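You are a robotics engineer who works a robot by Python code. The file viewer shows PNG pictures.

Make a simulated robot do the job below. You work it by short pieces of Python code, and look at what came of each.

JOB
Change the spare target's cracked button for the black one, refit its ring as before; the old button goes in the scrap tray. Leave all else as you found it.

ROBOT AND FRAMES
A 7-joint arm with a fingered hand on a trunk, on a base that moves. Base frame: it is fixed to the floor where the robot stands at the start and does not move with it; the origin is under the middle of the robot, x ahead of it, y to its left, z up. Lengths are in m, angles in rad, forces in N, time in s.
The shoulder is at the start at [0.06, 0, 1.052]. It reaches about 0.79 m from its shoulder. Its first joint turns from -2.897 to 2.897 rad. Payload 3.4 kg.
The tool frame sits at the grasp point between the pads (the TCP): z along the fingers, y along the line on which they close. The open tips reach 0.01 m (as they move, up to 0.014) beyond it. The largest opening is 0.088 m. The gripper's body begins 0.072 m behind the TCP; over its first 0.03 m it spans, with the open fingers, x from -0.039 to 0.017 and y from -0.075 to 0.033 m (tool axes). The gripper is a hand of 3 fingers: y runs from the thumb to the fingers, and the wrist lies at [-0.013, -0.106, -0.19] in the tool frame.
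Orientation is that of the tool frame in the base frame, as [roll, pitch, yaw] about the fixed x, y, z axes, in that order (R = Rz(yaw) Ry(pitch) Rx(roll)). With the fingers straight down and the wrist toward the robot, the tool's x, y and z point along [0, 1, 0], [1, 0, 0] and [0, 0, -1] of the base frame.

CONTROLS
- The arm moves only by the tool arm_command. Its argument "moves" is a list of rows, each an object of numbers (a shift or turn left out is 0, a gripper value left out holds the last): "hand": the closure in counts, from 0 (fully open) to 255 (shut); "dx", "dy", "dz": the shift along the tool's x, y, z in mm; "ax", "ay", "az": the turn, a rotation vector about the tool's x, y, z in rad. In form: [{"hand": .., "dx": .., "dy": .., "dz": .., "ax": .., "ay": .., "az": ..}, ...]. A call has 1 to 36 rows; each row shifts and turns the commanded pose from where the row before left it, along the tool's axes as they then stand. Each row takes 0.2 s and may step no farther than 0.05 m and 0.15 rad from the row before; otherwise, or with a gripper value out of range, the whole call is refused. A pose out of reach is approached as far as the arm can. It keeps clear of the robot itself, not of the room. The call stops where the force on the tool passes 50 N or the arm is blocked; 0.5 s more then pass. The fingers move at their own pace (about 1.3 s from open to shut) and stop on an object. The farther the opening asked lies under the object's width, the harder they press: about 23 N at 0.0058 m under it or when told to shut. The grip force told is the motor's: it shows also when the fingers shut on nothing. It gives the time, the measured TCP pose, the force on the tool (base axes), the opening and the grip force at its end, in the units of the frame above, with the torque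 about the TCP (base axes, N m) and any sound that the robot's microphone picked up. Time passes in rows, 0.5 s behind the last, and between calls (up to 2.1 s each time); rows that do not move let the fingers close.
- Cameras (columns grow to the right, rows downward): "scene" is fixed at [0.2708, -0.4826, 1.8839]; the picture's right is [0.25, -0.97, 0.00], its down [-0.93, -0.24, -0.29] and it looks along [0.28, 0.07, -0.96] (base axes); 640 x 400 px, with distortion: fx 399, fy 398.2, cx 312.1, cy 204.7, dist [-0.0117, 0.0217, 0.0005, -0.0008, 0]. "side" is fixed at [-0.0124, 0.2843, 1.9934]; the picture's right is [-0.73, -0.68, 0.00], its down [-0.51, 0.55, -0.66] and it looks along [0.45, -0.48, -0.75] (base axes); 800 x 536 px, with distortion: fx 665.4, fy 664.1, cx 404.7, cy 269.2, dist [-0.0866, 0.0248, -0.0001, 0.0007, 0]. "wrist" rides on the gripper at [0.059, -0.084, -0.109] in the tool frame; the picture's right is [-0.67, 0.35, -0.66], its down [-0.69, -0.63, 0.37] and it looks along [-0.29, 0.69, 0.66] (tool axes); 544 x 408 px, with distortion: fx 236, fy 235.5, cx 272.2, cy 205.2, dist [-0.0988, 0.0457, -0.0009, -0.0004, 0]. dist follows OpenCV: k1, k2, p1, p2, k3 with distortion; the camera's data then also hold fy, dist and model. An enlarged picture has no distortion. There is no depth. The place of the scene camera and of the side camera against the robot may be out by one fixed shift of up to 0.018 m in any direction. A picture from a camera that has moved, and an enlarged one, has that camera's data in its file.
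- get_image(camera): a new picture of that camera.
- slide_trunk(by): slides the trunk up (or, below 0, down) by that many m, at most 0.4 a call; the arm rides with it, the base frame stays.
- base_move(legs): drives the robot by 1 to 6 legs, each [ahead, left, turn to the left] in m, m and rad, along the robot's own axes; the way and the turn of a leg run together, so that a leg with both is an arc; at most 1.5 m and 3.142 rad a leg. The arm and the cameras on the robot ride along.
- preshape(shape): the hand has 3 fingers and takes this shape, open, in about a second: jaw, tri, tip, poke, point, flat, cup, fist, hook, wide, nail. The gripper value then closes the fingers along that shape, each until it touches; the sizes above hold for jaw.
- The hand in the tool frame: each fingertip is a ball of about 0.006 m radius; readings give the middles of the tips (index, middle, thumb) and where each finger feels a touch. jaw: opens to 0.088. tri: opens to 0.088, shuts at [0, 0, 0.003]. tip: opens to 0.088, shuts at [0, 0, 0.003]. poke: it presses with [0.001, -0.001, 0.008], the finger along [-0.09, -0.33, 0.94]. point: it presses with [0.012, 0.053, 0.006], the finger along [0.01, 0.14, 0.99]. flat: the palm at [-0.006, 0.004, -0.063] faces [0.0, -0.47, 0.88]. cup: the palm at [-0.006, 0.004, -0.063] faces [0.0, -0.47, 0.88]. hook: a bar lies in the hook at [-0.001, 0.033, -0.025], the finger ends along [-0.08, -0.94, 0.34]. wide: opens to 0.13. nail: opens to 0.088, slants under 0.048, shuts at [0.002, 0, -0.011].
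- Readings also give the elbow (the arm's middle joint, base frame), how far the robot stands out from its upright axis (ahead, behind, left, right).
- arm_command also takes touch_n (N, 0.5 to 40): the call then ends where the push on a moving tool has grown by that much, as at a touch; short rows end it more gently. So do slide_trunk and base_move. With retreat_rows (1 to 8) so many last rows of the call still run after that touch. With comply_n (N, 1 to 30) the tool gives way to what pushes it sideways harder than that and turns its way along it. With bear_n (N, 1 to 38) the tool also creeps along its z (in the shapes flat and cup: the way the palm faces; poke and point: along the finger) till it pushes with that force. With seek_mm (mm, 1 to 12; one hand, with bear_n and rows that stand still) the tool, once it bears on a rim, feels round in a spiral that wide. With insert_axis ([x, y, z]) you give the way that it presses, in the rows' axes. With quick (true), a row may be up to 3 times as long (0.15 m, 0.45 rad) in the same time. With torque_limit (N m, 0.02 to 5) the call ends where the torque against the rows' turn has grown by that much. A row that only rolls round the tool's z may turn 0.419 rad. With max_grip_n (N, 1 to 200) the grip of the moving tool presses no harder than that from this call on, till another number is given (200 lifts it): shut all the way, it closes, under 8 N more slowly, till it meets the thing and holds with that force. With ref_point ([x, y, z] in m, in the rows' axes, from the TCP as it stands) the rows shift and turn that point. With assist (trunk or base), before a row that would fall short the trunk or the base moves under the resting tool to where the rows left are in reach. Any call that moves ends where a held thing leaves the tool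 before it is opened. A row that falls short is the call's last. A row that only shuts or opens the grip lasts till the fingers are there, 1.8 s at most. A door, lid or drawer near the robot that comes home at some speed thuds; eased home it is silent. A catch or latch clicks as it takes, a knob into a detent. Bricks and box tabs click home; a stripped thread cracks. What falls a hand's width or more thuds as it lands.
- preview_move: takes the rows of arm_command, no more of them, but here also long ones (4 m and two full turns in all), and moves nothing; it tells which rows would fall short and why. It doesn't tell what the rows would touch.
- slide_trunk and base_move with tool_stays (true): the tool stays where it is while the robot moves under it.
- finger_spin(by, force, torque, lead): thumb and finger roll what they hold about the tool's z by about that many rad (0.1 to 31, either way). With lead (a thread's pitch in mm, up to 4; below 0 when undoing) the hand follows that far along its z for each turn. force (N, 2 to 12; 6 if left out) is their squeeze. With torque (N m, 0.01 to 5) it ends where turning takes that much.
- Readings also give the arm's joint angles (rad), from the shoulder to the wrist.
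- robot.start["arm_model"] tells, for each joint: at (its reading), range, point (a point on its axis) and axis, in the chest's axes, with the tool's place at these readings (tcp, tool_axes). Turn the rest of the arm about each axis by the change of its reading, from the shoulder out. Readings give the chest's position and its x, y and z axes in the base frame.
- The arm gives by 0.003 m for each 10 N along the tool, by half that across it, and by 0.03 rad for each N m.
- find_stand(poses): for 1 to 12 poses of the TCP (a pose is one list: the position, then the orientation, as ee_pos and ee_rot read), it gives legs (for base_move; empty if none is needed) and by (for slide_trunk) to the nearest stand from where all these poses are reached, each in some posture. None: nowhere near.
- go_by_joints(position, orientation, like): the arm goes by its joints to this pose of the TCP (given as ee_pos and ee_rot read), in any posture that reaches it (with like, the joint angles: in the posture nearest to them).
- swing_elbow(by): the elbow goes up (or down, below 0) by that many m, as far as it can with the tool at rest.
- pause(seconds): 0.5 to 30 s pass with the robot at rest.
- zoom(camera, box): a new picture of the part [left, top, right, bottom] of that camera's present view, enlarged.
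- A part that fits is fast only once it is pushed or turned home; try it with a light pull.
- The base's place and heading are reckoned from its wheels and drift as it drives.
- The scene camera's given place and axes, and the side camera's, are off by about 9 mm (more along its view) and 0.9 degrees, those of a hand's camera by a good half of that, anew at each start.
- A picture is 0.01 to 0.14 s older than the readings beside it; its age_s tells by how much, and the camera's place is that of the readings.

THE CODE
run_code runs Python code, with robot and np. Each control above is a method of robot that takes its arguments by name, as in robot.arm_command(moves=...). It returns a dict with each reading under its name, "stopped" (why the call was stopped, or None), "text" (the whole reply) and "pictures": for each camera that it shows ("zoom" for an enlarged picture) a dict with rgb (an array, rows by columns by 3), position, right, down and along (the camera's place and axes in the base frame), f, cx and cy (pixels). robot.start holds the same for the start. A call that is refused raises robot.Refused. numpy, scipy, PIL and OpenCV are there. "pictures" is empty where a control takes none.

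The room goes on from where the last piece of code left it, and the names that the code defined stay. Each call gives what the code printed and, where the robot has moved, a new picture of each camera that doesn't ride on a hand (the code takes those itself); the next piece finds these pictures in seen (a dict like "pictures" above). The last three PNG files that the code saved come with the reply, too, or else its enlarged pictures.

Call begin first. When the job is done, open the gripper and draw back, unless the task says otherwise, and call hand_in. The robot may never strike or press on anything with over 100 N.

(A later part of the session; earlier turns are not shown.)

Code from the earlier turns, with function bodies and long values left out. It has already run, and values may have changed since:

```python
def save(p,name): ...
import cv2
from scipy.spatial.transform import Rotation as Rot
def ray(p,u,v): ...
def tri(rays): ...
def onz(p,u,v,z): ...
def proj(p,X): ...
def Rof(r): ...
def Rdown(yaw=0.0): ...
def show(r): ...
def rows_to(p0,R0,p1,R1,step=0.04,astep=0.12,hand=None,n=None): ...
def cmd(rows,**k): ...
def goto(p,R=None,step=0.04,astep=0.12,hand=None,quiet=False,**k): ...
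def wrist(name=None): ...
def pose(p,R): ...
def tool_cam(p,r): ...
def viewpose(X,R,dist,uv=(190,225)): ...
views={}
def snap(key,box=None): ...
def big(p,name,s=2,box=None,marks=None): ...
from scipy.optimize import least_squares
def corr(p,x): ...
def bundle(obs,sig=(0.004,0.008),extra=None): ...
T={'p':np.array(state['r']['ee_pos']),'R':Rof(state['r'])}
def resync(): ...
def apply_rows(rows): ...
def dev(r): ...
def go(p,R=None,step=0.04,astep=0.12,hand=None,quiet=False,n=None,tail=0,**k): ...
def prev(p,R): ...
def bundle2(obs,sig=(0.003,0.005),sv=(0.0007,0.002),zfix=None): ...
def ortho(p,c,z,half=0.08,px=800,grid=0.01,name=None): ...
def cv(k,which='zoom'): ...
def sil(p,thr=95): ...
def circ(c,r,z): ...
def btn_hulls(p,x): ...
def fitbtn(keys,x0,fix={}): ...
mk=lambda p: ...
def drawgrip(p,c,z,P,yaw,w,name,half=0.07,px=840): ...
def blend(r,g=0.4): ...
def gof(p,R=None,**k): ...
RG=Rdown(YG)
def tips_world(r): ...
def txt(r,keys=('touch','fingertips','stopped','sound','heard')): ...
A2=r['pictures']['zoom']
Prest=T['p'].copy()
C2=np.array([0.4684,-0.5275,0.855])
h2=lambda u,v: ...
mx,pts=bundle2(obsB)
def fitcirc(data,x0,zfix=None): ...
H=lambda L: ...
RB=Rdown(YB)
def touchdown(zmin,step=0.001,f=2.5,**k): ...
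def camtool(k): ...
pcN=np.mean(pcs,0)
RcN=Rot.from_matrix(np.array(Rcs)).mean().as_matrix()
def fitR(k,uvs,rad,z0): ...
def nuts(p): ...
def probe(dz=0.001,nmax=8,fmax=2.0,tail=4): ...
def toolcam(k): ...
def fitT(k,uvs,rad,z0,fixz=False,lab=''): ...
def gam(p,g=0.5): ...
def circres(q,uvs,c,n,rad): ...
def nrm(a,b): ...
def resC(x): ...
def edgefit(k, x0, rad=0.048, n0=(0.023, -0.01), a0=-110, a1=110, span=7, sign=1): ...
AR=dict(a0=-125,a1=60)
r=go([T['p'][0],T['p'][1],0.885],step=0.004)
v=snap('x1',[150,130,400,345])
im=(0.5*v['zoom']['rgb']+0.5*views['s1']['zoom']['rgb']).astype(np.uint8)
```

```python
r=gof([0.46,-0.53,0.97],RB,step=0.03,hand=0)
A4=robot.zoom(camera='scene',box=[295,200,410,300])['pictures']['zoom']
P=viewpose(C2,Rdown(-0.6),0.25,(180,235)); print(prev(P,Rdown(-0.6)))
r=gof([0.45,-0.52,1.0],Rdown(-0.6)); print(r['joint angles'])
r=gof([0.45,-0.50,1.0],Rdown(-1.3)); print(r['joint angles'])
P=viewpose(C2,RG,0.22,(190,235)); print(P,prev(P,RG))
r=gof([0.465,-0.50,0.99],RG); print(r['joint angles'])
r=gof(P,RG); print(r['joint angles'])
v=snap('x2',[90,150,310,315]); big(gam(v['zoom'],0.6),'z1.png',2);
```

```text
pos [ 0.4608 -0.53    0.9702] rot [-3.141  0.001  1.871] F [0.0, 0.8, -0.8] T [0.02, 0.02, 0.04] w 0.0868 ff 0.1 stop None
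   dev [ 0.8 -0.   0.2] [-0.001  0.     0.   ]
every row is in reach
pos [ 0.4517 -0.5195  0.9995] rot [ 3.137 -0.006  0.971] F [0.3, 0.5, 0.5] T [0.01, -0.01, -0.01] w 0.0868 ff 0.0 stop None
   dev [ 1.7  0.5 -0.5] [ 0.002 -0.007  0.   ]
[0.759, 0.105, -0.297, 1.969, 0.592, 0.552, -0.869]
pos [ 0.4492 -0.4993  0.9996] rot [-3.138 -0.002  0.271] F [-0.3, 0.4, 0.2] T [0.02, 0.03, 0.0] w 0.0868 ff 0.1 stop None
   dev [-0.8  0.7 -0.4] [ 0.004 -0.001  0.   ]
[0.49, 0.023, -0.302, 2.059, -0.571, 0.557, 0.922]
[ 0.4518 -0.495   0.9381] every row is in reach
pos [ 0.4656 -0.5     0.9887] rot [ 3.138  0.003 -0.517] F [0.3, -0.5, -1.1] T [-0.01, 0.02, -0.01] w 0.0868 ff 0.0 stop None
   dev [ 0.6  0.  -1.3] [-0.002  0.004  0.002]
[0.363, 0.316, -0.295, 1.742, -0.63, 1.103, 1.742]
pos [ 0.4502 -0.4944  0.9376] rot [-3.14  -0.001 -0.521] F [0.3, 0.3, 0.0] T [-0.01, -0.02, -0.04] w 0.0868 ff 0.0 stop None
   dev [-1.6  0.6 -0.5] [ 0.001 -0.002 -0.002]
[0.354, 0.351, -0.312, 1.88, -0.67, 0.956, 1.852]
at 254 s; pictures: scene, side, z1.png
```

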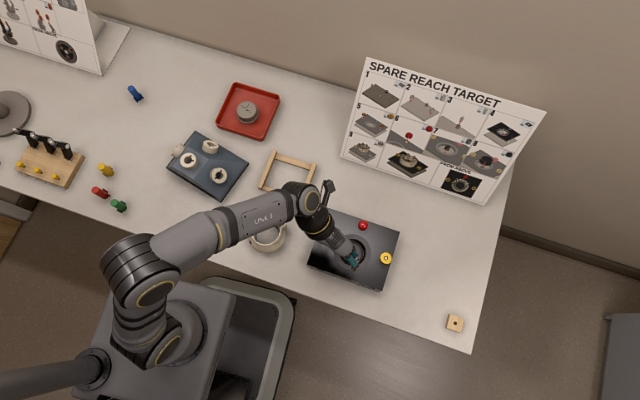

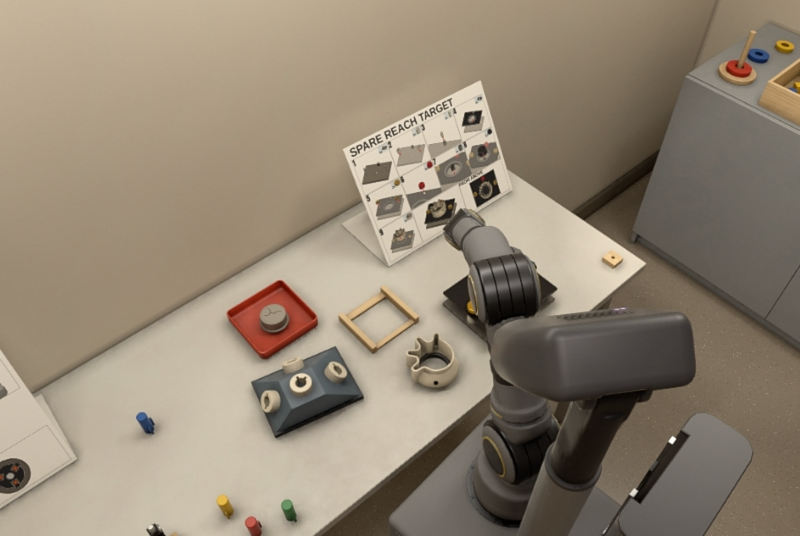

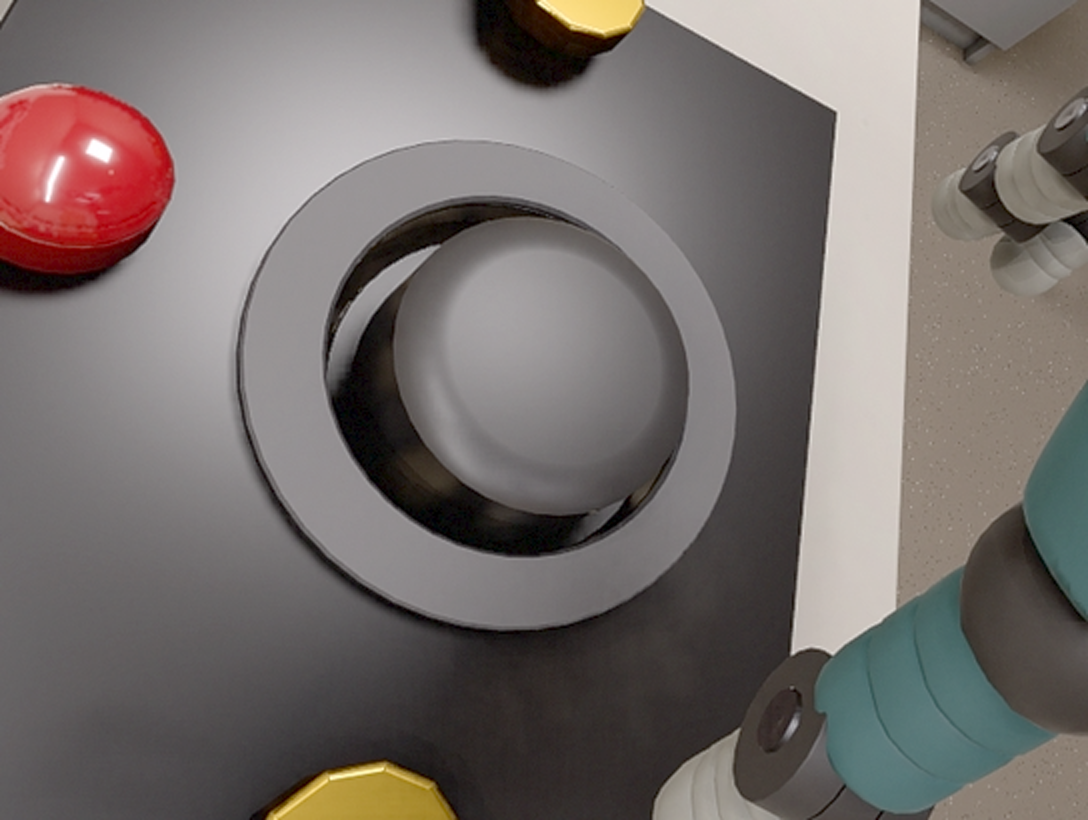

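```python
def relrays(k,co,tp,rad=0.0289):
    # rays of top-edge points, with the view shifted so that the collar lies at its nominal place
    q=cv(k); n=np.array([0,0,1.])
    s=least_squares(lambda y:np.array(circres(q,co,y,n,0.048)),[0.468,-0.528,0.851],x_scale=0.001)
    q=dict(q); q['position']=q['position']-s.x; return q,tp
d1=relrays('x1',H([(167,460),(350,239),(220,306),(400,738),(230,655),(500,308),(583,480)]),H([(291,445),(320,350),(405,308),(490,355),(543,490),(325,550),(370,595)]))
d2=relrays('x2',H([(243,360),(465,140),(736,410),(515,630),(310,200),(660,230),(670,565),(330,555)]),H([(394,345),(525,217),(689,390),(565,515),(430,257),(640,270),(655,475),(445,460)]))
d0=relrays('s1',H([(167,470),(355,247),(220,313),(400,746),(230,662),(500,313),(583,490)]),H([(302,460),(335,355),(415,317),(500,365),(551,500),(340,565),(380,603)]))
def fittop(ds,free=True):
    f=lambda x:np.array(sum([circres(q,tp,x[:3],nrm(*x[3:5]),0.0289) for q,tp in ds],[])+list(x[3:5]*(1 if free else 1000)))
    s=least_squares(f,[0,0,0.01,0,0],x_scale=0.001); print((s.x*1000).round(1),np.sqrt(np.mean(s.fun**2)).round(2))
fittop([d1,d2]);fittop([d1,d2],False);fittop([d1],False);fittop([d2],False);fittop([d0],False)
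r=gof([0.47,-0.42,0.98],RG)
r=gof([Prest[0],Prest[1],0.96],RG)
A5=robot.zoom(camera='scene',box=[295,200,410,300])['pictures']['zoom']; print(nuts(A5))
im=np.hstack([gam(A2,0.6)['rgb'][110:310,220:420],gam(A5,0.6)['rgb'][110:310,220:420]]); big(dict(rgb=im),'z1.png',3);
```

```text
[ -1.8   1.    9.6  14.2 -12.4] 0.33
[-1.8  1.1  9.6  0.  -0. ] 0.38
[-0.7  1.1  8.1  0.   0. ] 0.33
[-2.2  0.6  8.9 -0.  -0. ] 0.23
[ 0.3 -0.2  8.8  0.   0. ] 0.29
pos [ 0.4711 -0.4205  0.9794] rot [-3.142 -0.007 -0.52 ] F [0.3, 0.4, -0.4] T [0.01, 0.0, -0.03] w 0.0868 ff 0.1 stop None
   dev [ 1.1 -0.5 -0.6] [-0.004 -0.006 -0.001]
pos [ 0.4681 -0.295   0.9592] rot [ 3.14   0.006 -0.517] F [-0.1, 0.5, 0.4] T [-0.02, -0.02, 0.02] w 0.0868 ff 0.2 stop None
   dev [-1.7 -0.2 -0.8] [0.002 0.006 0.002]
[(array([199.9, 143.2]), 1268), (array([451.6, 230. ]), 1331)]
at 256 s; pictures: scene, side, z1.png
```

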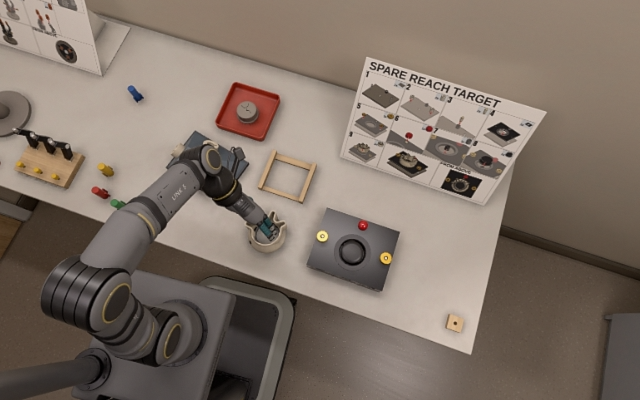

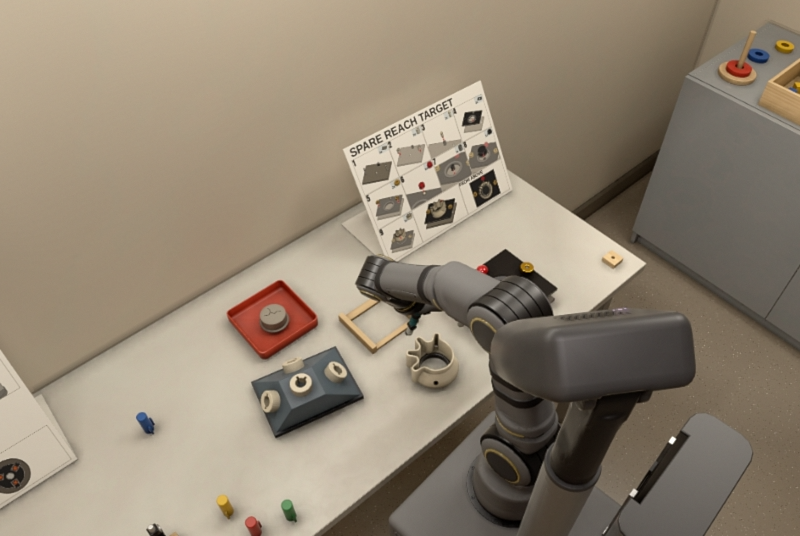

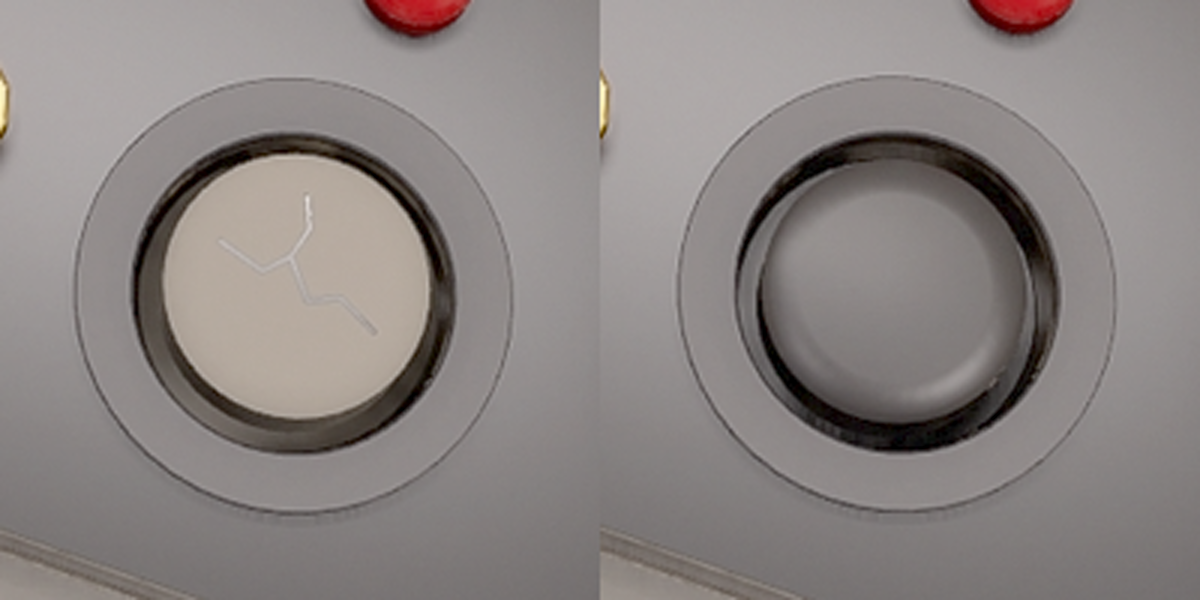

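```python
r=gof([Prest[0],Prest[1],0.91],RG,step=0.02)
r=gof([Prest[0],Prest[1],0.875],RG,step=0.01); txt(r)
v=snap('y1',[150,130,400,345])
im=(0.5*v['zoom']['rgb']+0.5*views['q2']['zoom']['rgb']).astype(np.uint8)
big(dict(rgb=im),'z1.png',2);
```

```text
pos [ 0.4708 -0.2945  0.9097] rot [-3.141  0.006 -0.519] F [0.3, 0.0, 0.5] T [0.03, -0.01, 0.01] w 0.0868 ff 0.2 stop None
   dev [ 1.   0.3 -0.3] [0.003 0.005 0.   ]
pos [ 0.4703 -0.294   0.875 ] rot [-3.138  0.    -0.519] F [0.5, -0.8, 0.4] T [0.01, 0.01, 0.0] w 0.0868 ff 0.0 stop None
   dev [0.5 0.8 0. ] [ 0.003 -0.002  0.   ]
    fingertips: [[0.0054, 0.0485, 0.0033], [-0.0101, 0.0499, 0.0029], [0.0007, -0.0501, 0.0012]]
at 259 s; pictures: scene, side, z1.png
```

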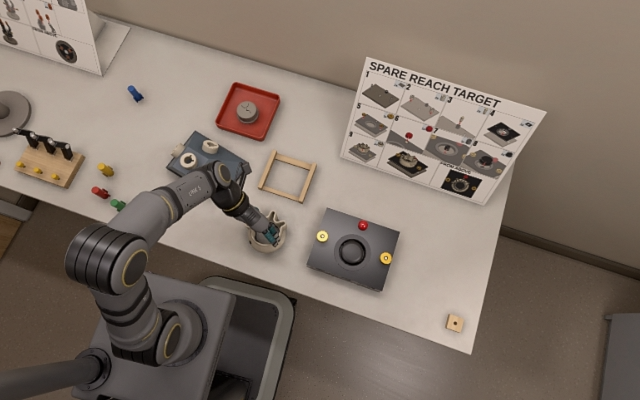

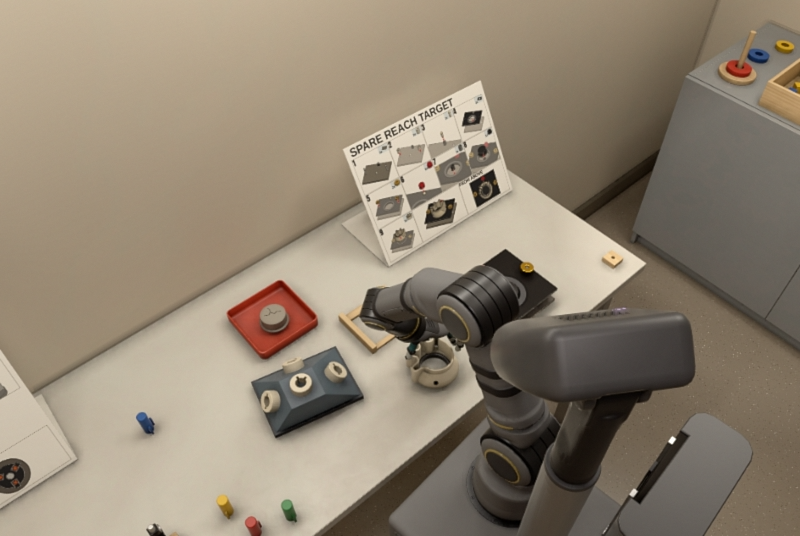

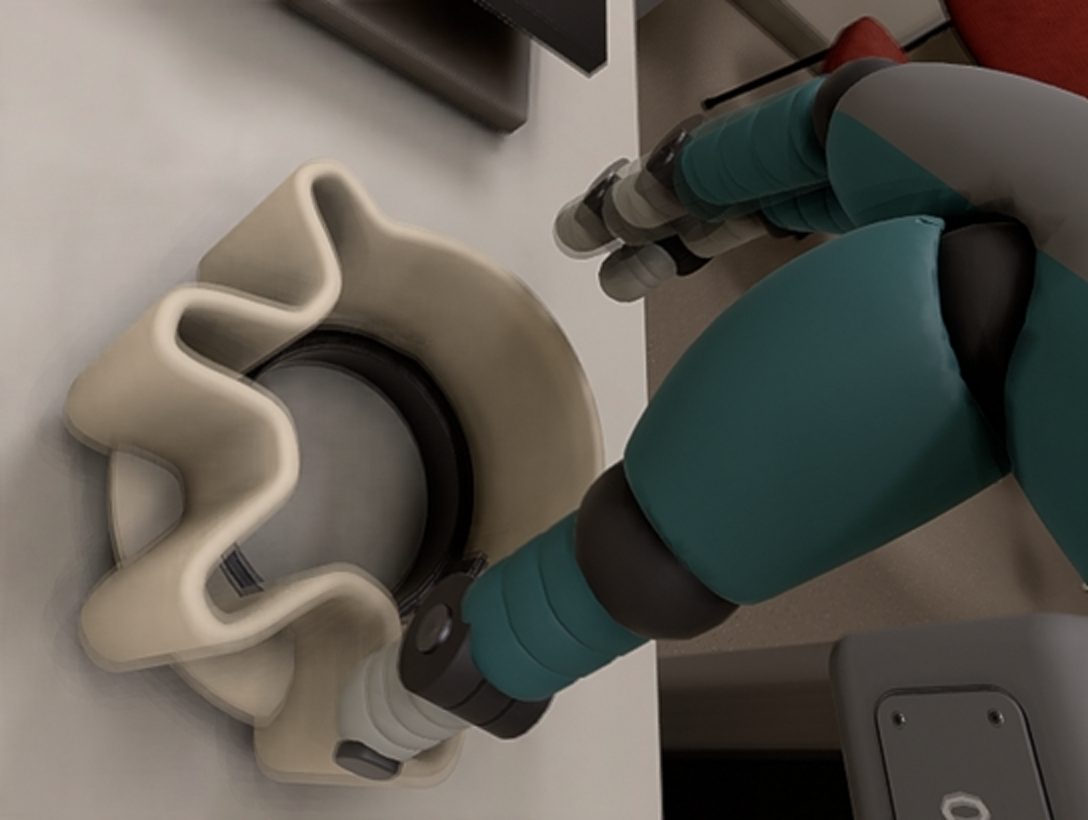

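```python
r=go(T['p']+RG@np.array([0,0.0005,0.0255]),step=0.002,touch_n=4,tail=2); txt(r)
r=cmd([dict(hand=255)]+[dict(dx=0)]*4,max_grip_n=10); show(r); txt(r)
r=cmd([dict(hand=255)]+[dict(dx=0)]*3,max_grip_n=16); show(r); txt(r)
v=snap('y2',[150,130,400,345])
r=go(T['p']+[0,0,0.02],step=0.002,tail=2); txt(r)
v=snap('y3',[150,130,400,345])
im=(0.5*v['zoom']['rgb']+0.5*views['p2']['zoom']['rgb']).astype(np.uint8)
big(dict(rgb=im),'z1.png',2); big(v['zoom'],'z2.png',2);
```

```text
pos [ 0.4701 -0.2948  0.8503] rot [-3.136  0.    -0.517] F [0.8, -1.0, 0.3] T [0.02, 0.0, 0.04] w 0.0811 ff 0.0 stop None
   dev [0.3 0.1 0.8] [ 0.004 -0.002  0.002]
    mean force: [0.4, -0.03, 0.01]
    fingertips: [[0.0052, 0.0486, 0.002], [-0.0101, 0.0499, 0.0029], [0.0007, -0.0501, 0.0012]]
pos [ 0.4701 -0.2946  0.8504] rot [-3.136  0.    -0.519] F [-0.5, 0.7, 0.2] T [0.01, 0.04, -0.03] w 0.0765 ff 10.2 stop None
    mean force: [0.06, 0.1, 0.34]
    fingertips: [[0.0051, 0.0462, 0.0038], [-0.0089, 0.0465, 0.0043], [-0.0002, -0.045, 0.0019]]
    touch: [[0.0064, 0.0418, -0.0048], [-0.0077, 0.0416, 0.0039], [-0.0006, -0.0408, -0.0052]]
pos [ 0.4701 -0.2947  0.8503] rot [-3.136  0.    -0.519] F [-0.1, -0.3, -0.5] T [-0.01, 0.0, 0.0] w 0.075 ff 16.0 stop None
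    mean force: [0.19, 0.28, 0.27]
    fingertips: [[0.0052, 0.0454, 0.0026], [-0.0096, 0.0453, 0.0032], [-0.0002, -0.045, 0.0019]]
    touch: [[0.0049, 0.042, -0.0039], [-0.0095, 0.0413, 0.0033], [0.0001, -0.0412, -0.0053]]
pos [ 0.4711 -0.2941  0.8701] rot [-3.138  0.    -0.519] F [0.5, 0.1, -1.5] T [-0.01, 0.0, 0.0] w 0.075 ff 16.4 stop None
   dev [1.3 0.8 0.6] [ 0.002 -0.001  0.   ]
    mean force: [-0.2, -0.15, -0.55]
    fingertips: [[0.0052, 0.0454, 0.0026], [-0.0096, 0.0453, 0.0032], [-0.0002, -0.045, 0.0019]]
    touch: [[0.0054, 0.0414, -0.0039], [-0.0091, 0.0407, 0.0031], [-0.0001, -0.0419, -0.005]]
at 267 s; pictures: scene, side, z1.png, z2.png
```

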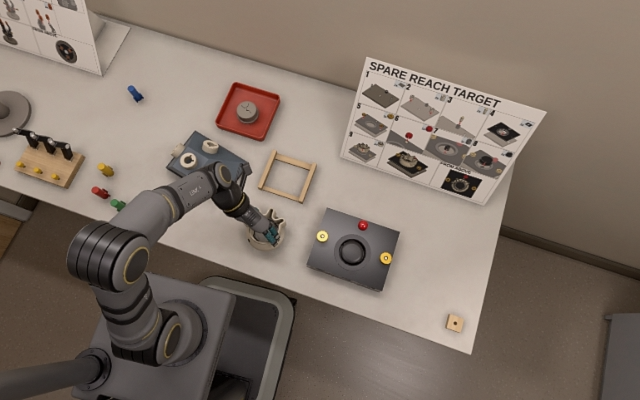

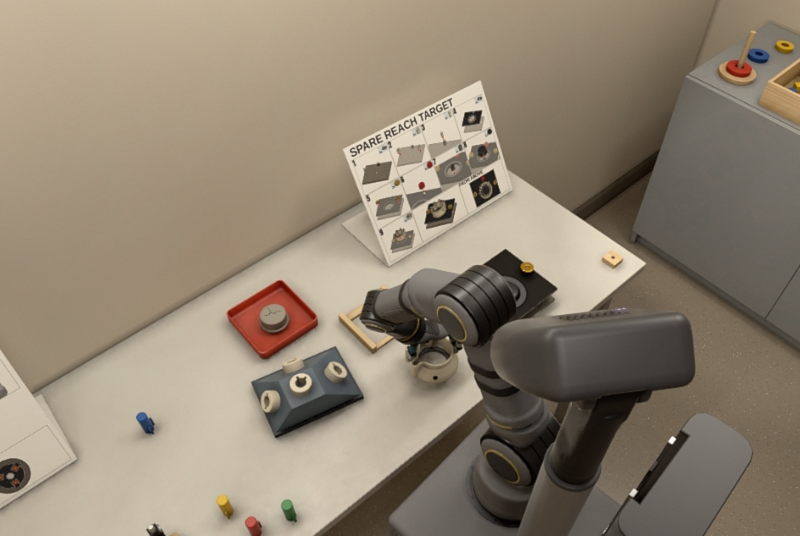

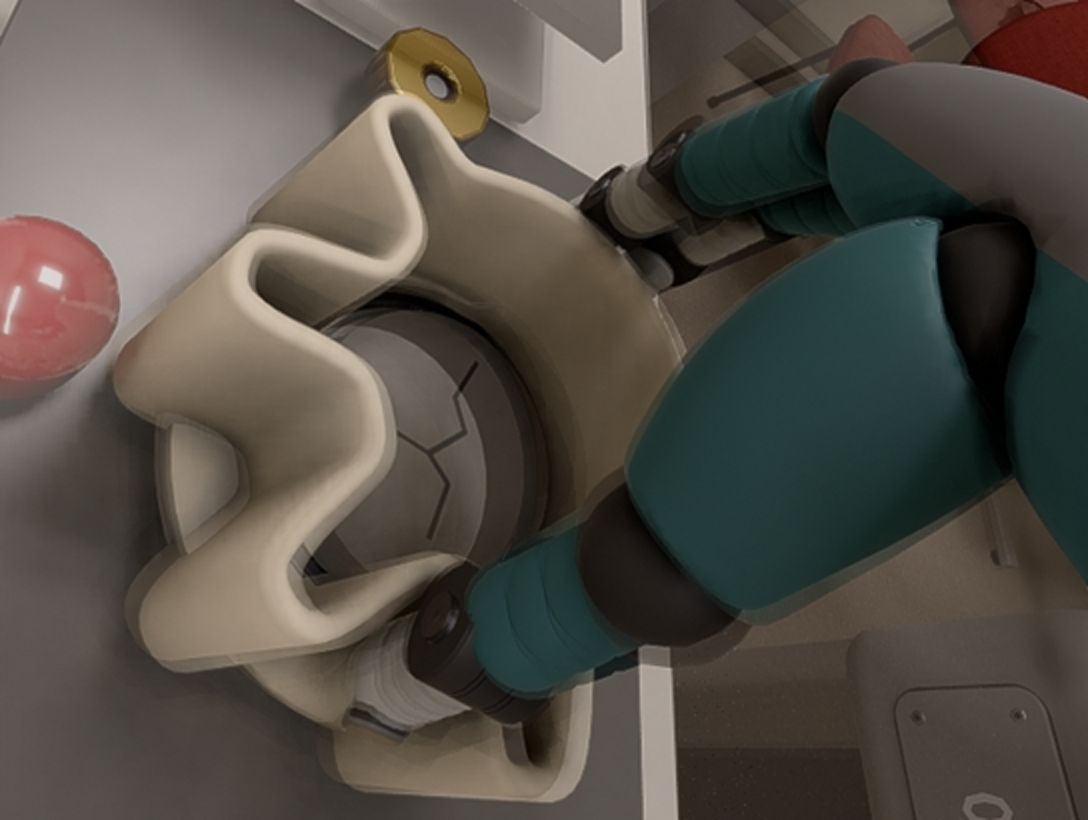

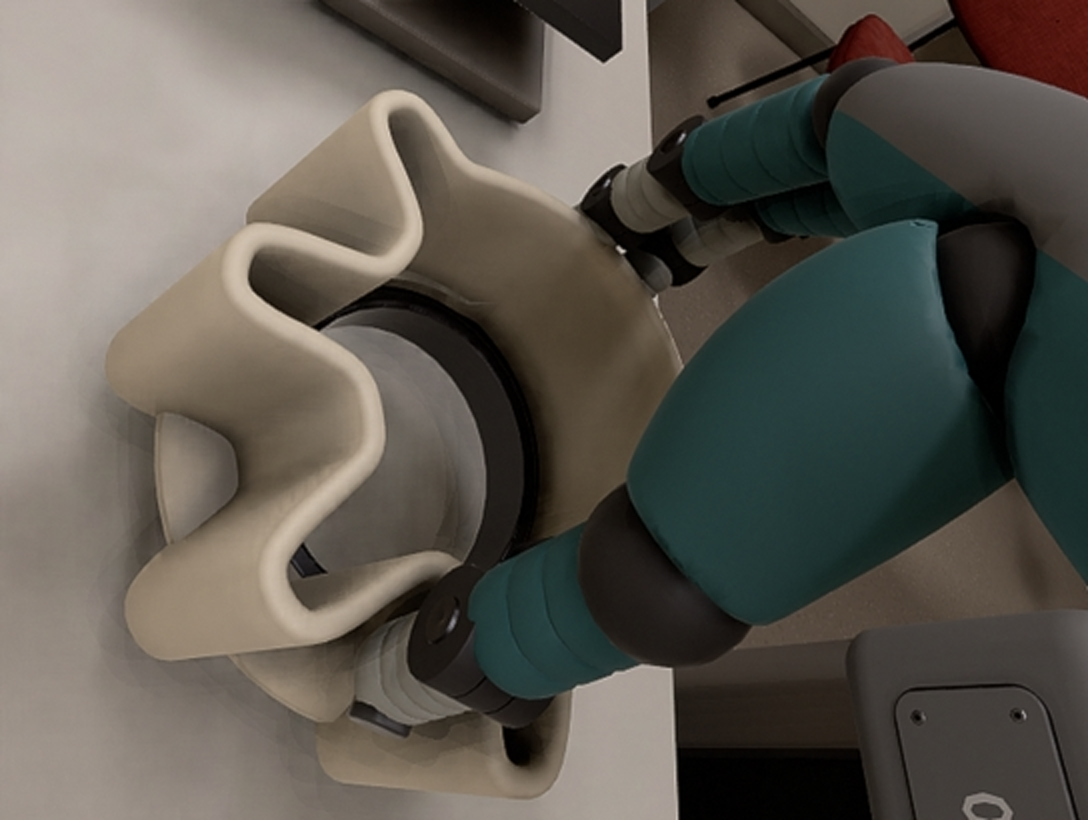

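```python
def gray(k): return cv2.GaussianBlur((views[k]['zoom']['rgb']/255.).mean(2).astype(np.float32)**0.6,(0,0),0.8)
def poly(P,step=6):
    P=np.array(H(P)); out=[]
    for a,b in zip(P[:-1],P[1:]):
        L=np.linalg.norm(b-a); n=max(1,int(L/step)); t=(b-a)/L
        out+=[(a+(b-a)*(i+.5)/n,np.array([-t[1],t[0]])) for i in range(n)]
    return out
qr=toolcam('p2'); ZR=-0.0085   # rim height in the tool frame (camera's scale)
rim=[(575,207),(520,183),(470,168),(455,150),(430,112),(405,100),(385,112),(388,150),(410,195),(418,240),(400,268),(365,270),(310,245),(268,238),(243,262),(250,303),(290,335),(350,365),(380,405),(385,445),(365,480),(320,525),(290,570),(290,610),(318,637),(350,630),(400,590),(440,562)]
rim2=[(585,700),(580,760),(565,785),(540,782),(522,755)]
model=[]
for P in (rim,rim2):
    for uv,n in poly(P): model.append((uv,n,onz(qr,*uv,ZR),'rim'))
tip=onz(qr,*h2(233,262),ZR)
zb=min(np.arange(0,0.05,0.0005),key=lambda z:np.linalg.norm(proj(qr,[tip[0],tip[1],z])[0]-np.array(h2(117,372)))); print('toe bottom',zb)
for P in ([(130,342),(117,362),(117,388),(135,410),(162,424)],[(160,590),(142,615),(145,645),(165,668),(190,671)],[(338,745),(340,775),(355,791)]):
    for uv,n in poly(P,4): model.append((uv,n,onz(qr,*uv,zb),'bot'))
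for P in ([(167,430),(166,490),(180,552)],[(248,670),(285,703),(335,726)]):
    for uv,n in poly(P,5): model.append((uv,n,onz(qr,*uv,zb-0.002),'dome'))
for (a,b) in ([(372,103),(255,222)],[(235,243),(130,340)],[(320,648),(190,671)],[(545,800),(360,792)]):
    L=poly([a,b],6); top=onz(qr,*h2(*a),ZR+0.002)
    for uv,n in L:
        o,d=ray(qr,*uv); t=((top-o)[:2]@d[:2])/(d[:2]@d[:2]); model.append((uv,n,o+t*d,'wall'))
G0=gray('p2'); ts=np.arange(-6,6.1,0.5)
def prof(g,uv,n,ts): 
    P=(uv+np.outer(ts,n)).astype(np.float32); return cv2.remap(g,P[:,0][None],P[:,1][None],cv2.INTER_LINEAR)[0]
def xf(x,X): return Rot.from_rotvec(x[3:]).apply(X)+x[:3]
def track(k,x0=np.zeros(6),name=None):
    g=gray(k); q=toolcam(k); x=np.array(x0,float); X=np.array([m[2] for m in model]); N=np.array([m[1] for m in model])
    for rng in (12,5,3):
        U=proj(q,xf(x,X)); tg=[];w=[]
        for (uv,n,_,kind),u in zip(model,U):
            a=np.abs(np.gradient(prof(G0,uv,n,ts))) if kind!='rim' else np.gradient(prof(G0,uv,n,ts)); a=a-a.mean()
            sh=np.arange(-rng,rng+.01,0.25); sc=[]
            for s_ in sh:
                b=np.gradient(prof(g,u+s_*n,n,ts)); b=np.abs(b) if kind!='rim' else b; b=b-b.mean()
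                sc.append(a@b/(np.linalg.norm(a)*np.linalg.norm(b)+1e-9))
            i=np.argmax(sc); tg.append(u+sh[i]*n); w.append(1.0 if sc[i]>0.7 else 0.0)
        tg=np.array(tg);w=np.array(w)
        s=least_squares(lambda y:w*((proj(q,xf(y,X))-tg)*N).sum(1),x,x_scale=[1e-3]*3+[1e-2]*3,loss='cauchy',f_scale=2.0 if rng>10 else 0.6); x=s.x
    print(k,'t mm',(x[:3]*1000).round(2),'rot deg',np.degrees(x[3:]).round(2),'n',int(w.sum()),'/',len(w),'med',np.median(np.abs(s.fun[w>0])).round(2))
    if name: big(views[k]['zoom'],name,2,marks=[(proj(q,xf(x,X)),(255,0,0))])
    return x
for k in ['p','p3','p4','p6','q1','y2']: track(k)
xr=track('y3',name='z1.png')
```

```text
toe bottom 0.039
p t mm [ 0.4  -3.5  -0.69] rot deg [-0.03  0.03  0.06] n 196 / 198 med 0.03
p3 t mm [-0.3  -0.48  1.42] rot deg [ 1.04 -0.99 -0.95] n 196 / 198 med 0.02
p4 t mm [-0.15 -0.28  1.78] rot deg [ 0.98 -1.11  0.02] n 177 / 198 med 0.23
p6 t mm [-0.08  0.93  2.11] rot deg [ 0.71 -1.66 -0.21] n 188 / 198 med 0.23
q1 t mm [0.26 0.58 1.81] rot deg [ 1.31 -0.52  0.68] n 174 / 198 med 0.23
y2 t mm [ 1.06 -0.07  1.58] rot deg [-0.71  0.47  0.76] n 175 / 198 med 0.23
y3 t mm [ 1.18 -0.07  1.56] rot deg [-0.72  1.34  0.79] n 172 / 198 med 0.22
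at 267 s; pictures: z1.png
```

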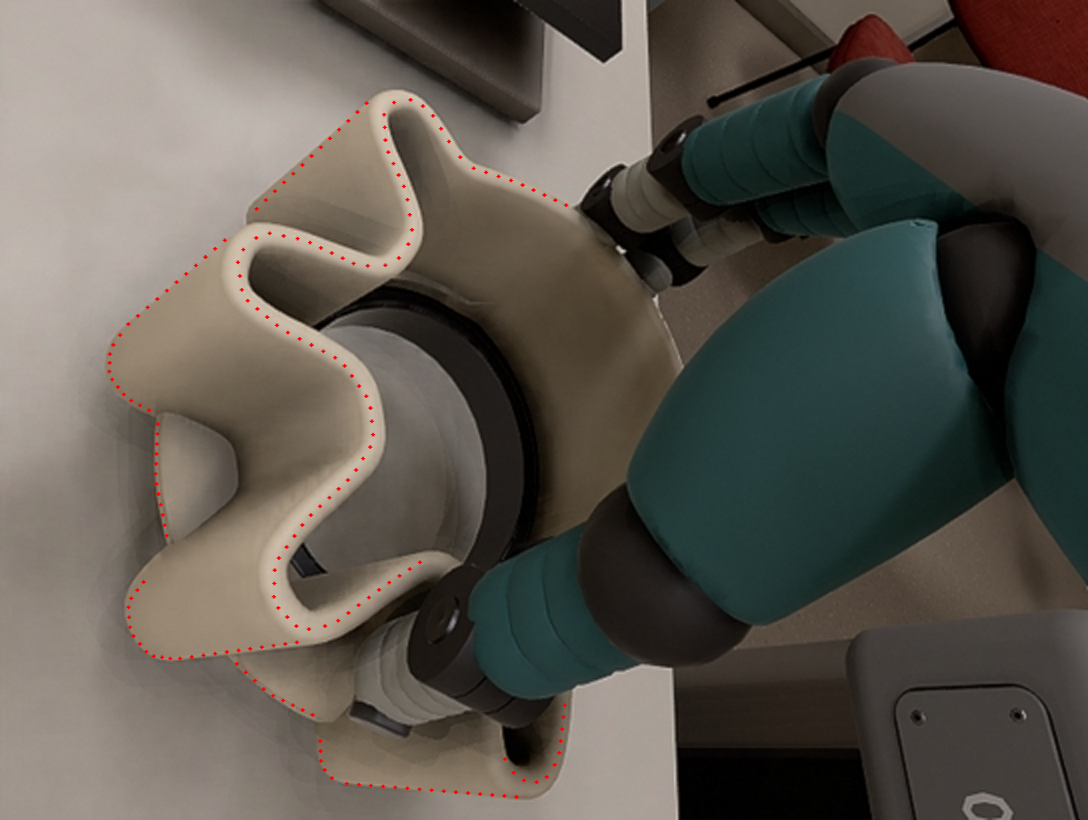

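```python
r=go([T['p'][0],T['p'][1],0.96],step=0.012)
Rcorr=RG@Rot.from_rotvec(xr[3:]).as_matrix().T
Pseat=np.array([0.4688,-0.5272,0.888])-Rcorr@xr[:3]; print(Pseat)
r=gof([Pseat[0],Pseat[1],0.96],Rcorr,step=0.015)
r=gof([Pseat[0],Pseat[1],0.94],Rcorr,step=0.008)
r=gof([Pseat[0],Pseat[1],0.922],Rcorr,step=0.004,touch_n=3,tail=1); txt(r)
v=snap('z1',[150,130,400,345]); xr=track('z1',xr,name='z1.png')
big(gam(views['p2']['full'],0.6),'z2.png',2); big(gam(v['full'],0.6),'z3.png',2);
```

```text
pos [ 0.4695 -0.2943  0.96  ] rot [-3.136 -0.002 -0.519] F [-0.2, 0.1, -1.0] T [0.02, -0.02, 0.02] w 0.075 ff 16.1 stop None
   dev [-0.3  0.6  0. ] [ 0.003 -0.004  0.   ]
[ 0.4678 -0.5267  0.8896]
pos [ 0.468  -0.5263  0.9611] rot [-3.13   0.018 -0.507] F [0.2, 0.6, -0.5] T [0.01, -0.02, -0.01] w 0.075 ff 16.2 stop None
   dev [0.2 0.4 1.1] [-0.004 -0.004 -0.002]
pos [ 0.4677 -0.5266  0.94  ] rot [-3.126  0.022 -0.505] F [0.3, 0.2, -0.2] T [0.02, 0.0, -0.01] w 0.0756 ff 16.0 stop None
   dev [-0.1  0.1 -0. ] [ 0.002 -0.003  0.   ]
pos [ 0.4671 -0.5274  0.9222] rot [-3.126  0.022 -0.505] F [0.1, -0.4, -0.1] T [0.01, 0.0, -0.02] w 0.0756 ff 16.1 stop None
   dev [-0.7 -0.7  0.2] [ 0.002 -0.003  0.   ]
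    fingertips: [[0.0052, 0.0454, 0.0026], [-0.0088, 0.0444, 0.0041], [-0.0002, -0.045, 0.0019]]
    touch: [[0.006, 0.0421, -0.0039], [-0.0078, 0.0408, 0.0046], [-0.0005, -0.0403, -0.0055]]
z1 t mm [ 1.84 -0.16  1.68] rot deg [-0.59  2.84  0.9 ] n 176 / 198 med 0.23
at 275 s; pictures: scene, side, z1.png, z2.png, z3.png
```

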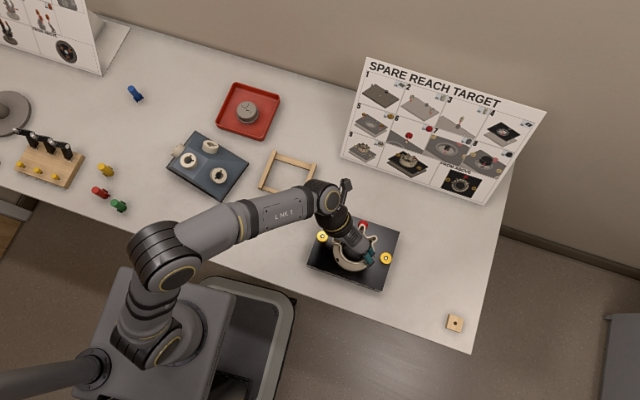

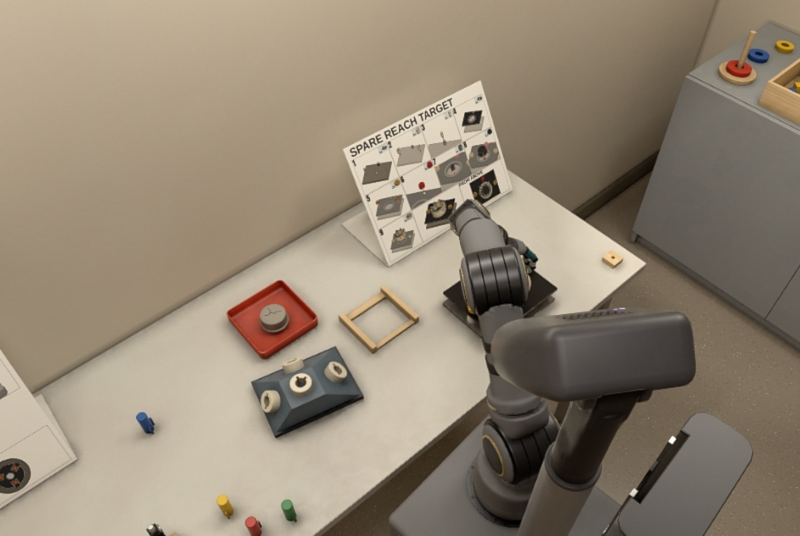

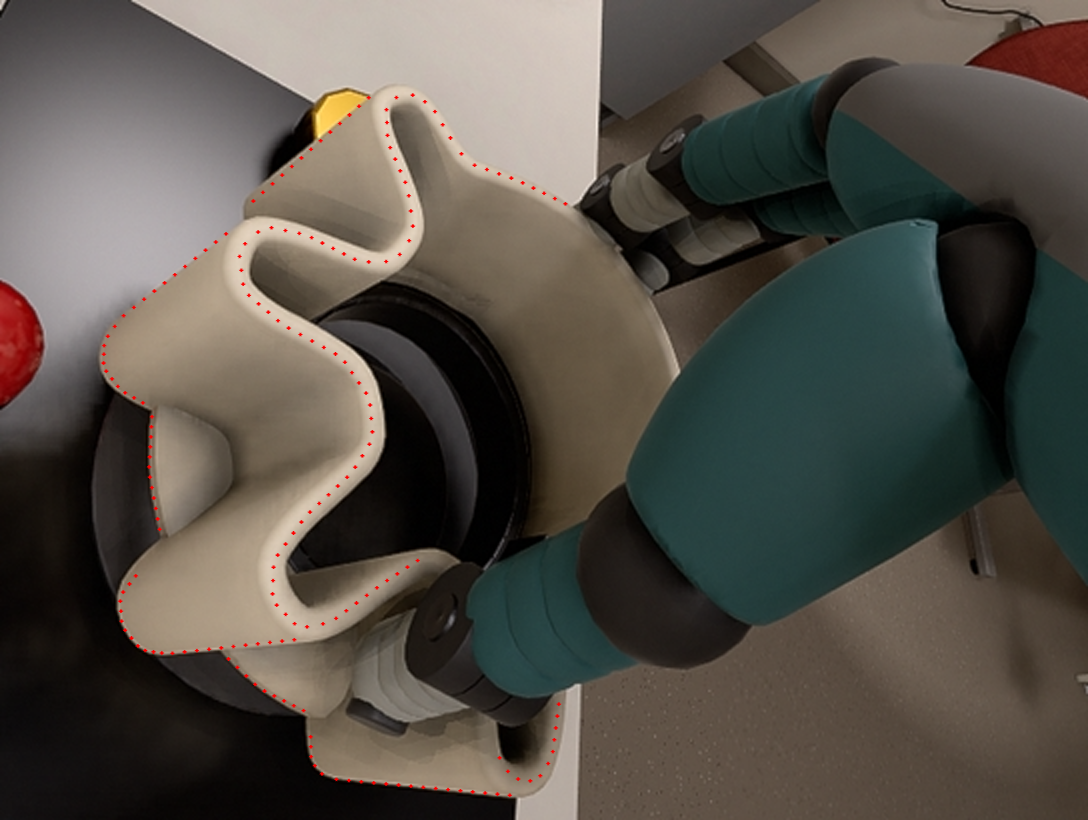

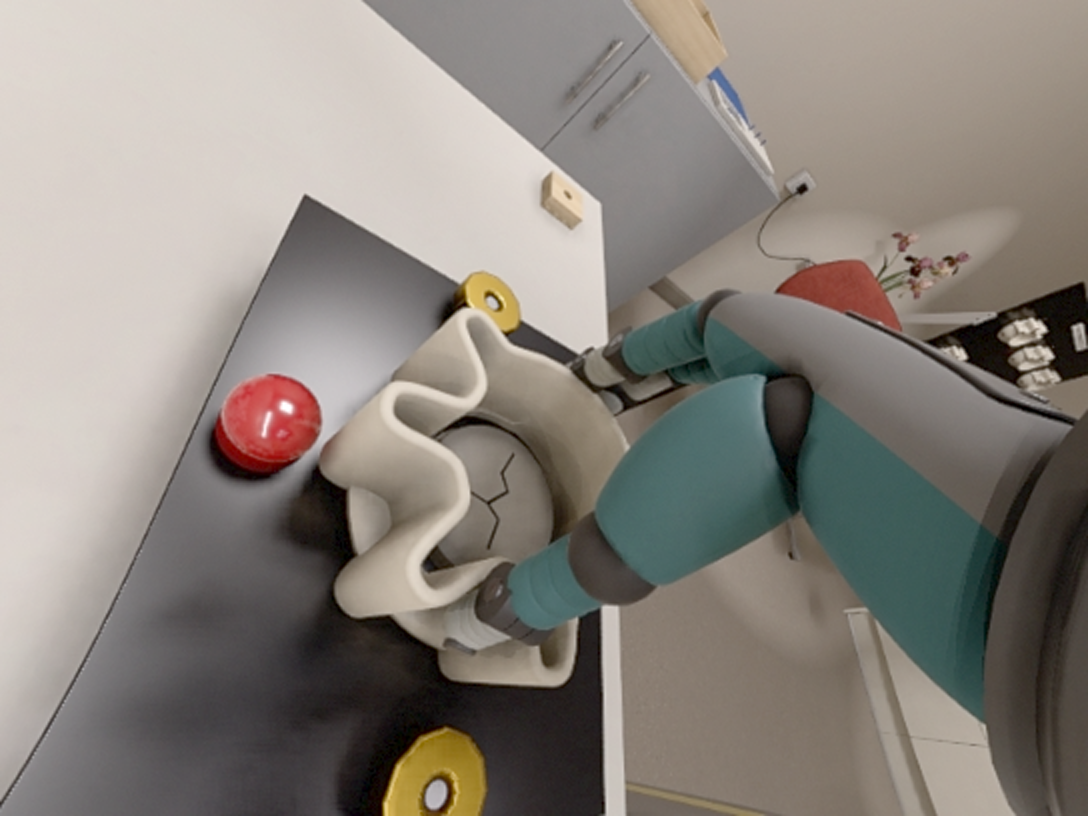

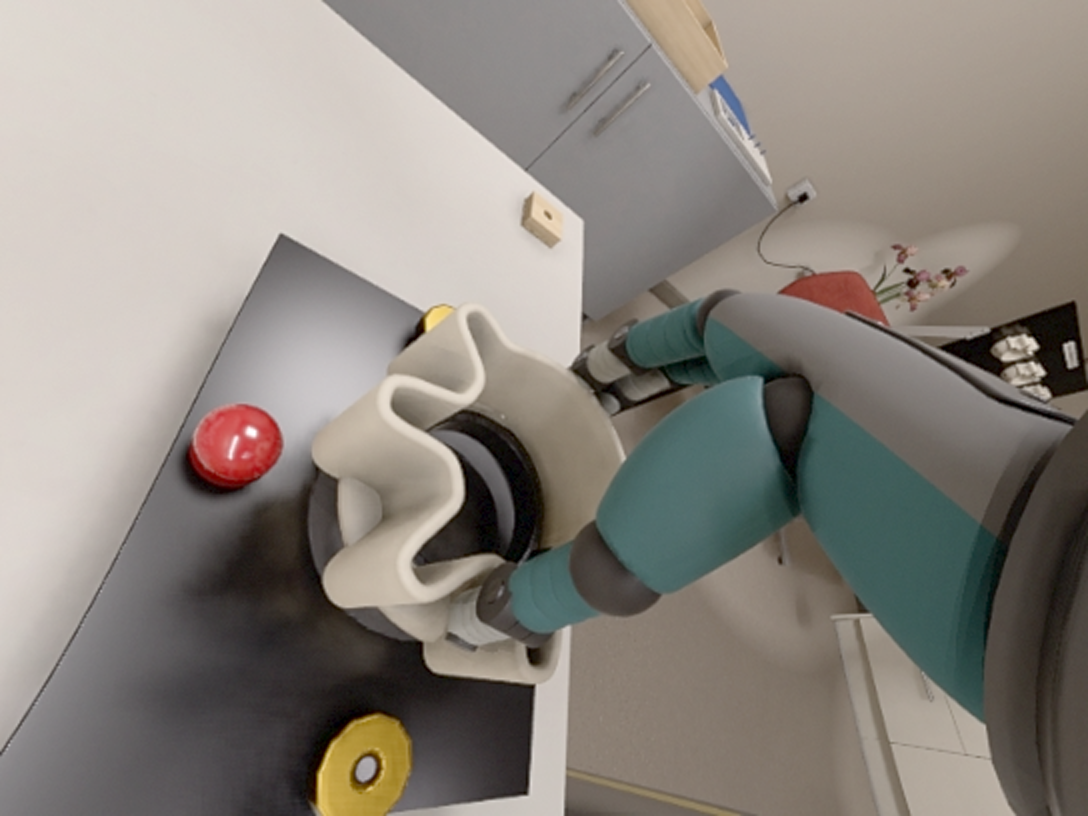

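```python
def toolcamF(k):
    p=dict(views[k]['full']); p['position']=pcN; p['right'],p['down'],p['along']=RcN[:,0],RcN[:,1],RcN[:,2]
    return corr(p,mx)
def grayF(k):
    im=views[k]['full']['rgb']/255.
    return cv2.GaussianBlur((im[...,0]*0.7+im[...,1]*0.3).astype(np.float32)**0.6,(0,0),0.7)
qF=toolcamF('p2'); GF=grayF('p2'); zt=lambda zw:0.888-zw-0.001
modelT=[]
for P,z in [([(300,205),(250,307),(205,403),(150,530),(90,650),(10,788)],0.8485),([(315,201),(380,239),(450,279)],0.8485),([(603,690),(603,810)],0.8485),
            ([(222,410),(240,385),(270,375),(300,384),(318,406),(321,430),(310,450)],0.862),
            ([(386,800),(395,768),(417,740),(447,729),(470,738),(485,762),(485,795)],0.8655),
            ([(427,803),(427,787),(437,779),(447,787),(446,803)],0.8635)]:
    for uv,n in poly(P,4 if z>0.85 else 8): modelT.append((uv,n,onz(qF,*uv,zt(z))))
tsF=np.arange(-3,3.1,0.25)
Pref=np.array([0.4688,-0.5272,0.888]); Rref=views['p2']['R']; Rref=Rot.from_matrix([views['p2']['R'],camtool('p2')[1]]).mean().as_matrix()
def trackT(k,name=None):
    g=grayF(k); q=toolcamF(k); X=np.array([m[2] for m in modelT]); N=np.array([m[1] for m in modelT])
    pk,Rk=camtool(k); pk=(pk+views[k]['pos'])/2; Rk=Rot.from_matrix([Rk,views[k]['R']]).mean().as_matrix()
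    x0=np.r_[Rk.T@(Pref-pk),Rot.from_matrix(Rk.T@Rref).as_rotvec()]; x=x0.copy()
    for rng in (6,3,2):
        U=proj(q,xf(x,X)); tg=[];w=[]
        for (uv,n,_),u in zip(modelT,U):
            a=np.gradient(prof(GF,uv,n,tsF)); a=a-a.mean(); sh=np.arange(-rng,rng+.01,0.125); sc=[]
            for s_ in sh:
                b=np.gradient(prof(g,u+s_*n,n,tsF)); b=b-b.mean(); sc.append(a@b/(np.linalg.norm(a)*np.linalg.norm(b)+1e-9))
            i=np.argmax(sc); tg.append(u+sh[i]*n); w.append(1.0 if sc[i]>0.8 and 4<u[0]<540 and 4<u[1]<404 else 0.0)
        tg=np.array(tg);w=np.array(w)
        s=least_squares(lambda y:np.r_[w*((proj(q,xf(y,X))-tg)*N).sum(1),(y[3:]-x0[3:])/0.004*0.3],x,x_scale=[1e-3]*3+[1e-2]*3,loss='cauchy',f_scale=1.5 if rng>5 else 0.5); x=s.x
    print(k,'plate t',(x[:3]*1000).round(2),'rot',np.degrees(x[3:]).round(2),'arm says',(x0[:3]*1000).round(1),np.degrees(x0[3:]).round(2),'n',int(w.sum()),'/',len(w),'med',np.median(np.abs(s.fun[:-3][w>0])).round(2))
    if name: big(gam(views[k]['full'],0.6),name,2,marks=[(proj(q,xf(x,X)),(0,255,0))])
    return x
SB=np.array([-0.0005,0.001,0.048])  # middle of the sleeve's lower end, in the reference tool frame
def ringerr(k,xr0,name=None):
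    a=track(k,xr0); b=trackT(k,name)
    Rb=Rot.from_rotvec(b[3:]); e=Rb.inv().apply(xf(a,SB)-b[:3])-SB; er=(Rb.inv()*Rot.from_rotvec(a[3:])).as_rotvec()
    print('   sleeve error (ref tool axes) mm',(e*1000).round(2),'rot deg',np.degrees(er).round(2),' world',(Rref@e*1000).round(2)); return a,e,er
for k in ['p','p3','p4']: ringerr(k,np.zeros(6))
xr,e,er=ringerr('z1',xr,'z1.png')
```

```text
p t mm [ 0.4  -3.5  -0.69] rot deg [-0.03  0.03  0.06] n 196 / 198 med 0.03
p plate t [ 0.36 -3.45 -0.61] rot [-0.14  0.03  0.03] arm says [ 0.  -1.7  0.1] [-0.15 -0.    0.02] n 91 / 98 med 0.1
   sleeve error (ref tool axes) mm [ 0.05 -0.14 -0.08] rot deg [0.11 0.01 0.03]  world [0.11 0.1  0.08]
p3 t mm [-0.3  -0.48  1.42] rot deg [ 1.04 -0.99 -0.95] n 196 / 198 med 0.02
p3 plate t [-0.41 -1.62  5.04] rot [-0.12  0.03  0.  ] arm says [-1.3  0.7  6. ] [-0.12  0.03 -0.01] n 97 / 98 med 0.08
   sleeve error (ref tool axes) mm [-0.72  0.19 -3.62] rot deg [ 1.16 -1.01 -0.95]  world [-0.72  0.21  3.62]
p4 t mm [-0.15 -0.28  1.78] rot deg [ 0.98 -1.11  0.02] n 177 / 198 med 0.23
p4 plate t [ 0.21 -0.93 29.67] rot [-0.07  0.16 -0.  ] arm says [ 0.3 -0.6 29.8] [-0.06  0.08  0.03] n 98 / 98 med 0.12
   sleeve error (ref tool axes) mm [ -1.35  -0.19 -27.9 ] rot deg [ 1.05 -1.27  0.02]  world [-1.08  0.92 27.9 ]
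z1 t mm [ 1.85 -0.16  1.67] rot deg [-0.59  2.82  0.89] n 176 / 198 med 0.24
z1 plate t [ 2.67 -1.32 33.31] rot [-0.75  1.84  0.95] arm says [ 1.8 -0.2 34.2] [-1.07  1.39  0.94] n 97 / 98 med 0.14
   sleeve error (ref tool axes) mm [  1.04   1.45 -31.63] rot deg [ 0.17  0.99 -0.05]  world [ 0.17 -1.68 31.63]
at 275 s; pictures: z1.png
```

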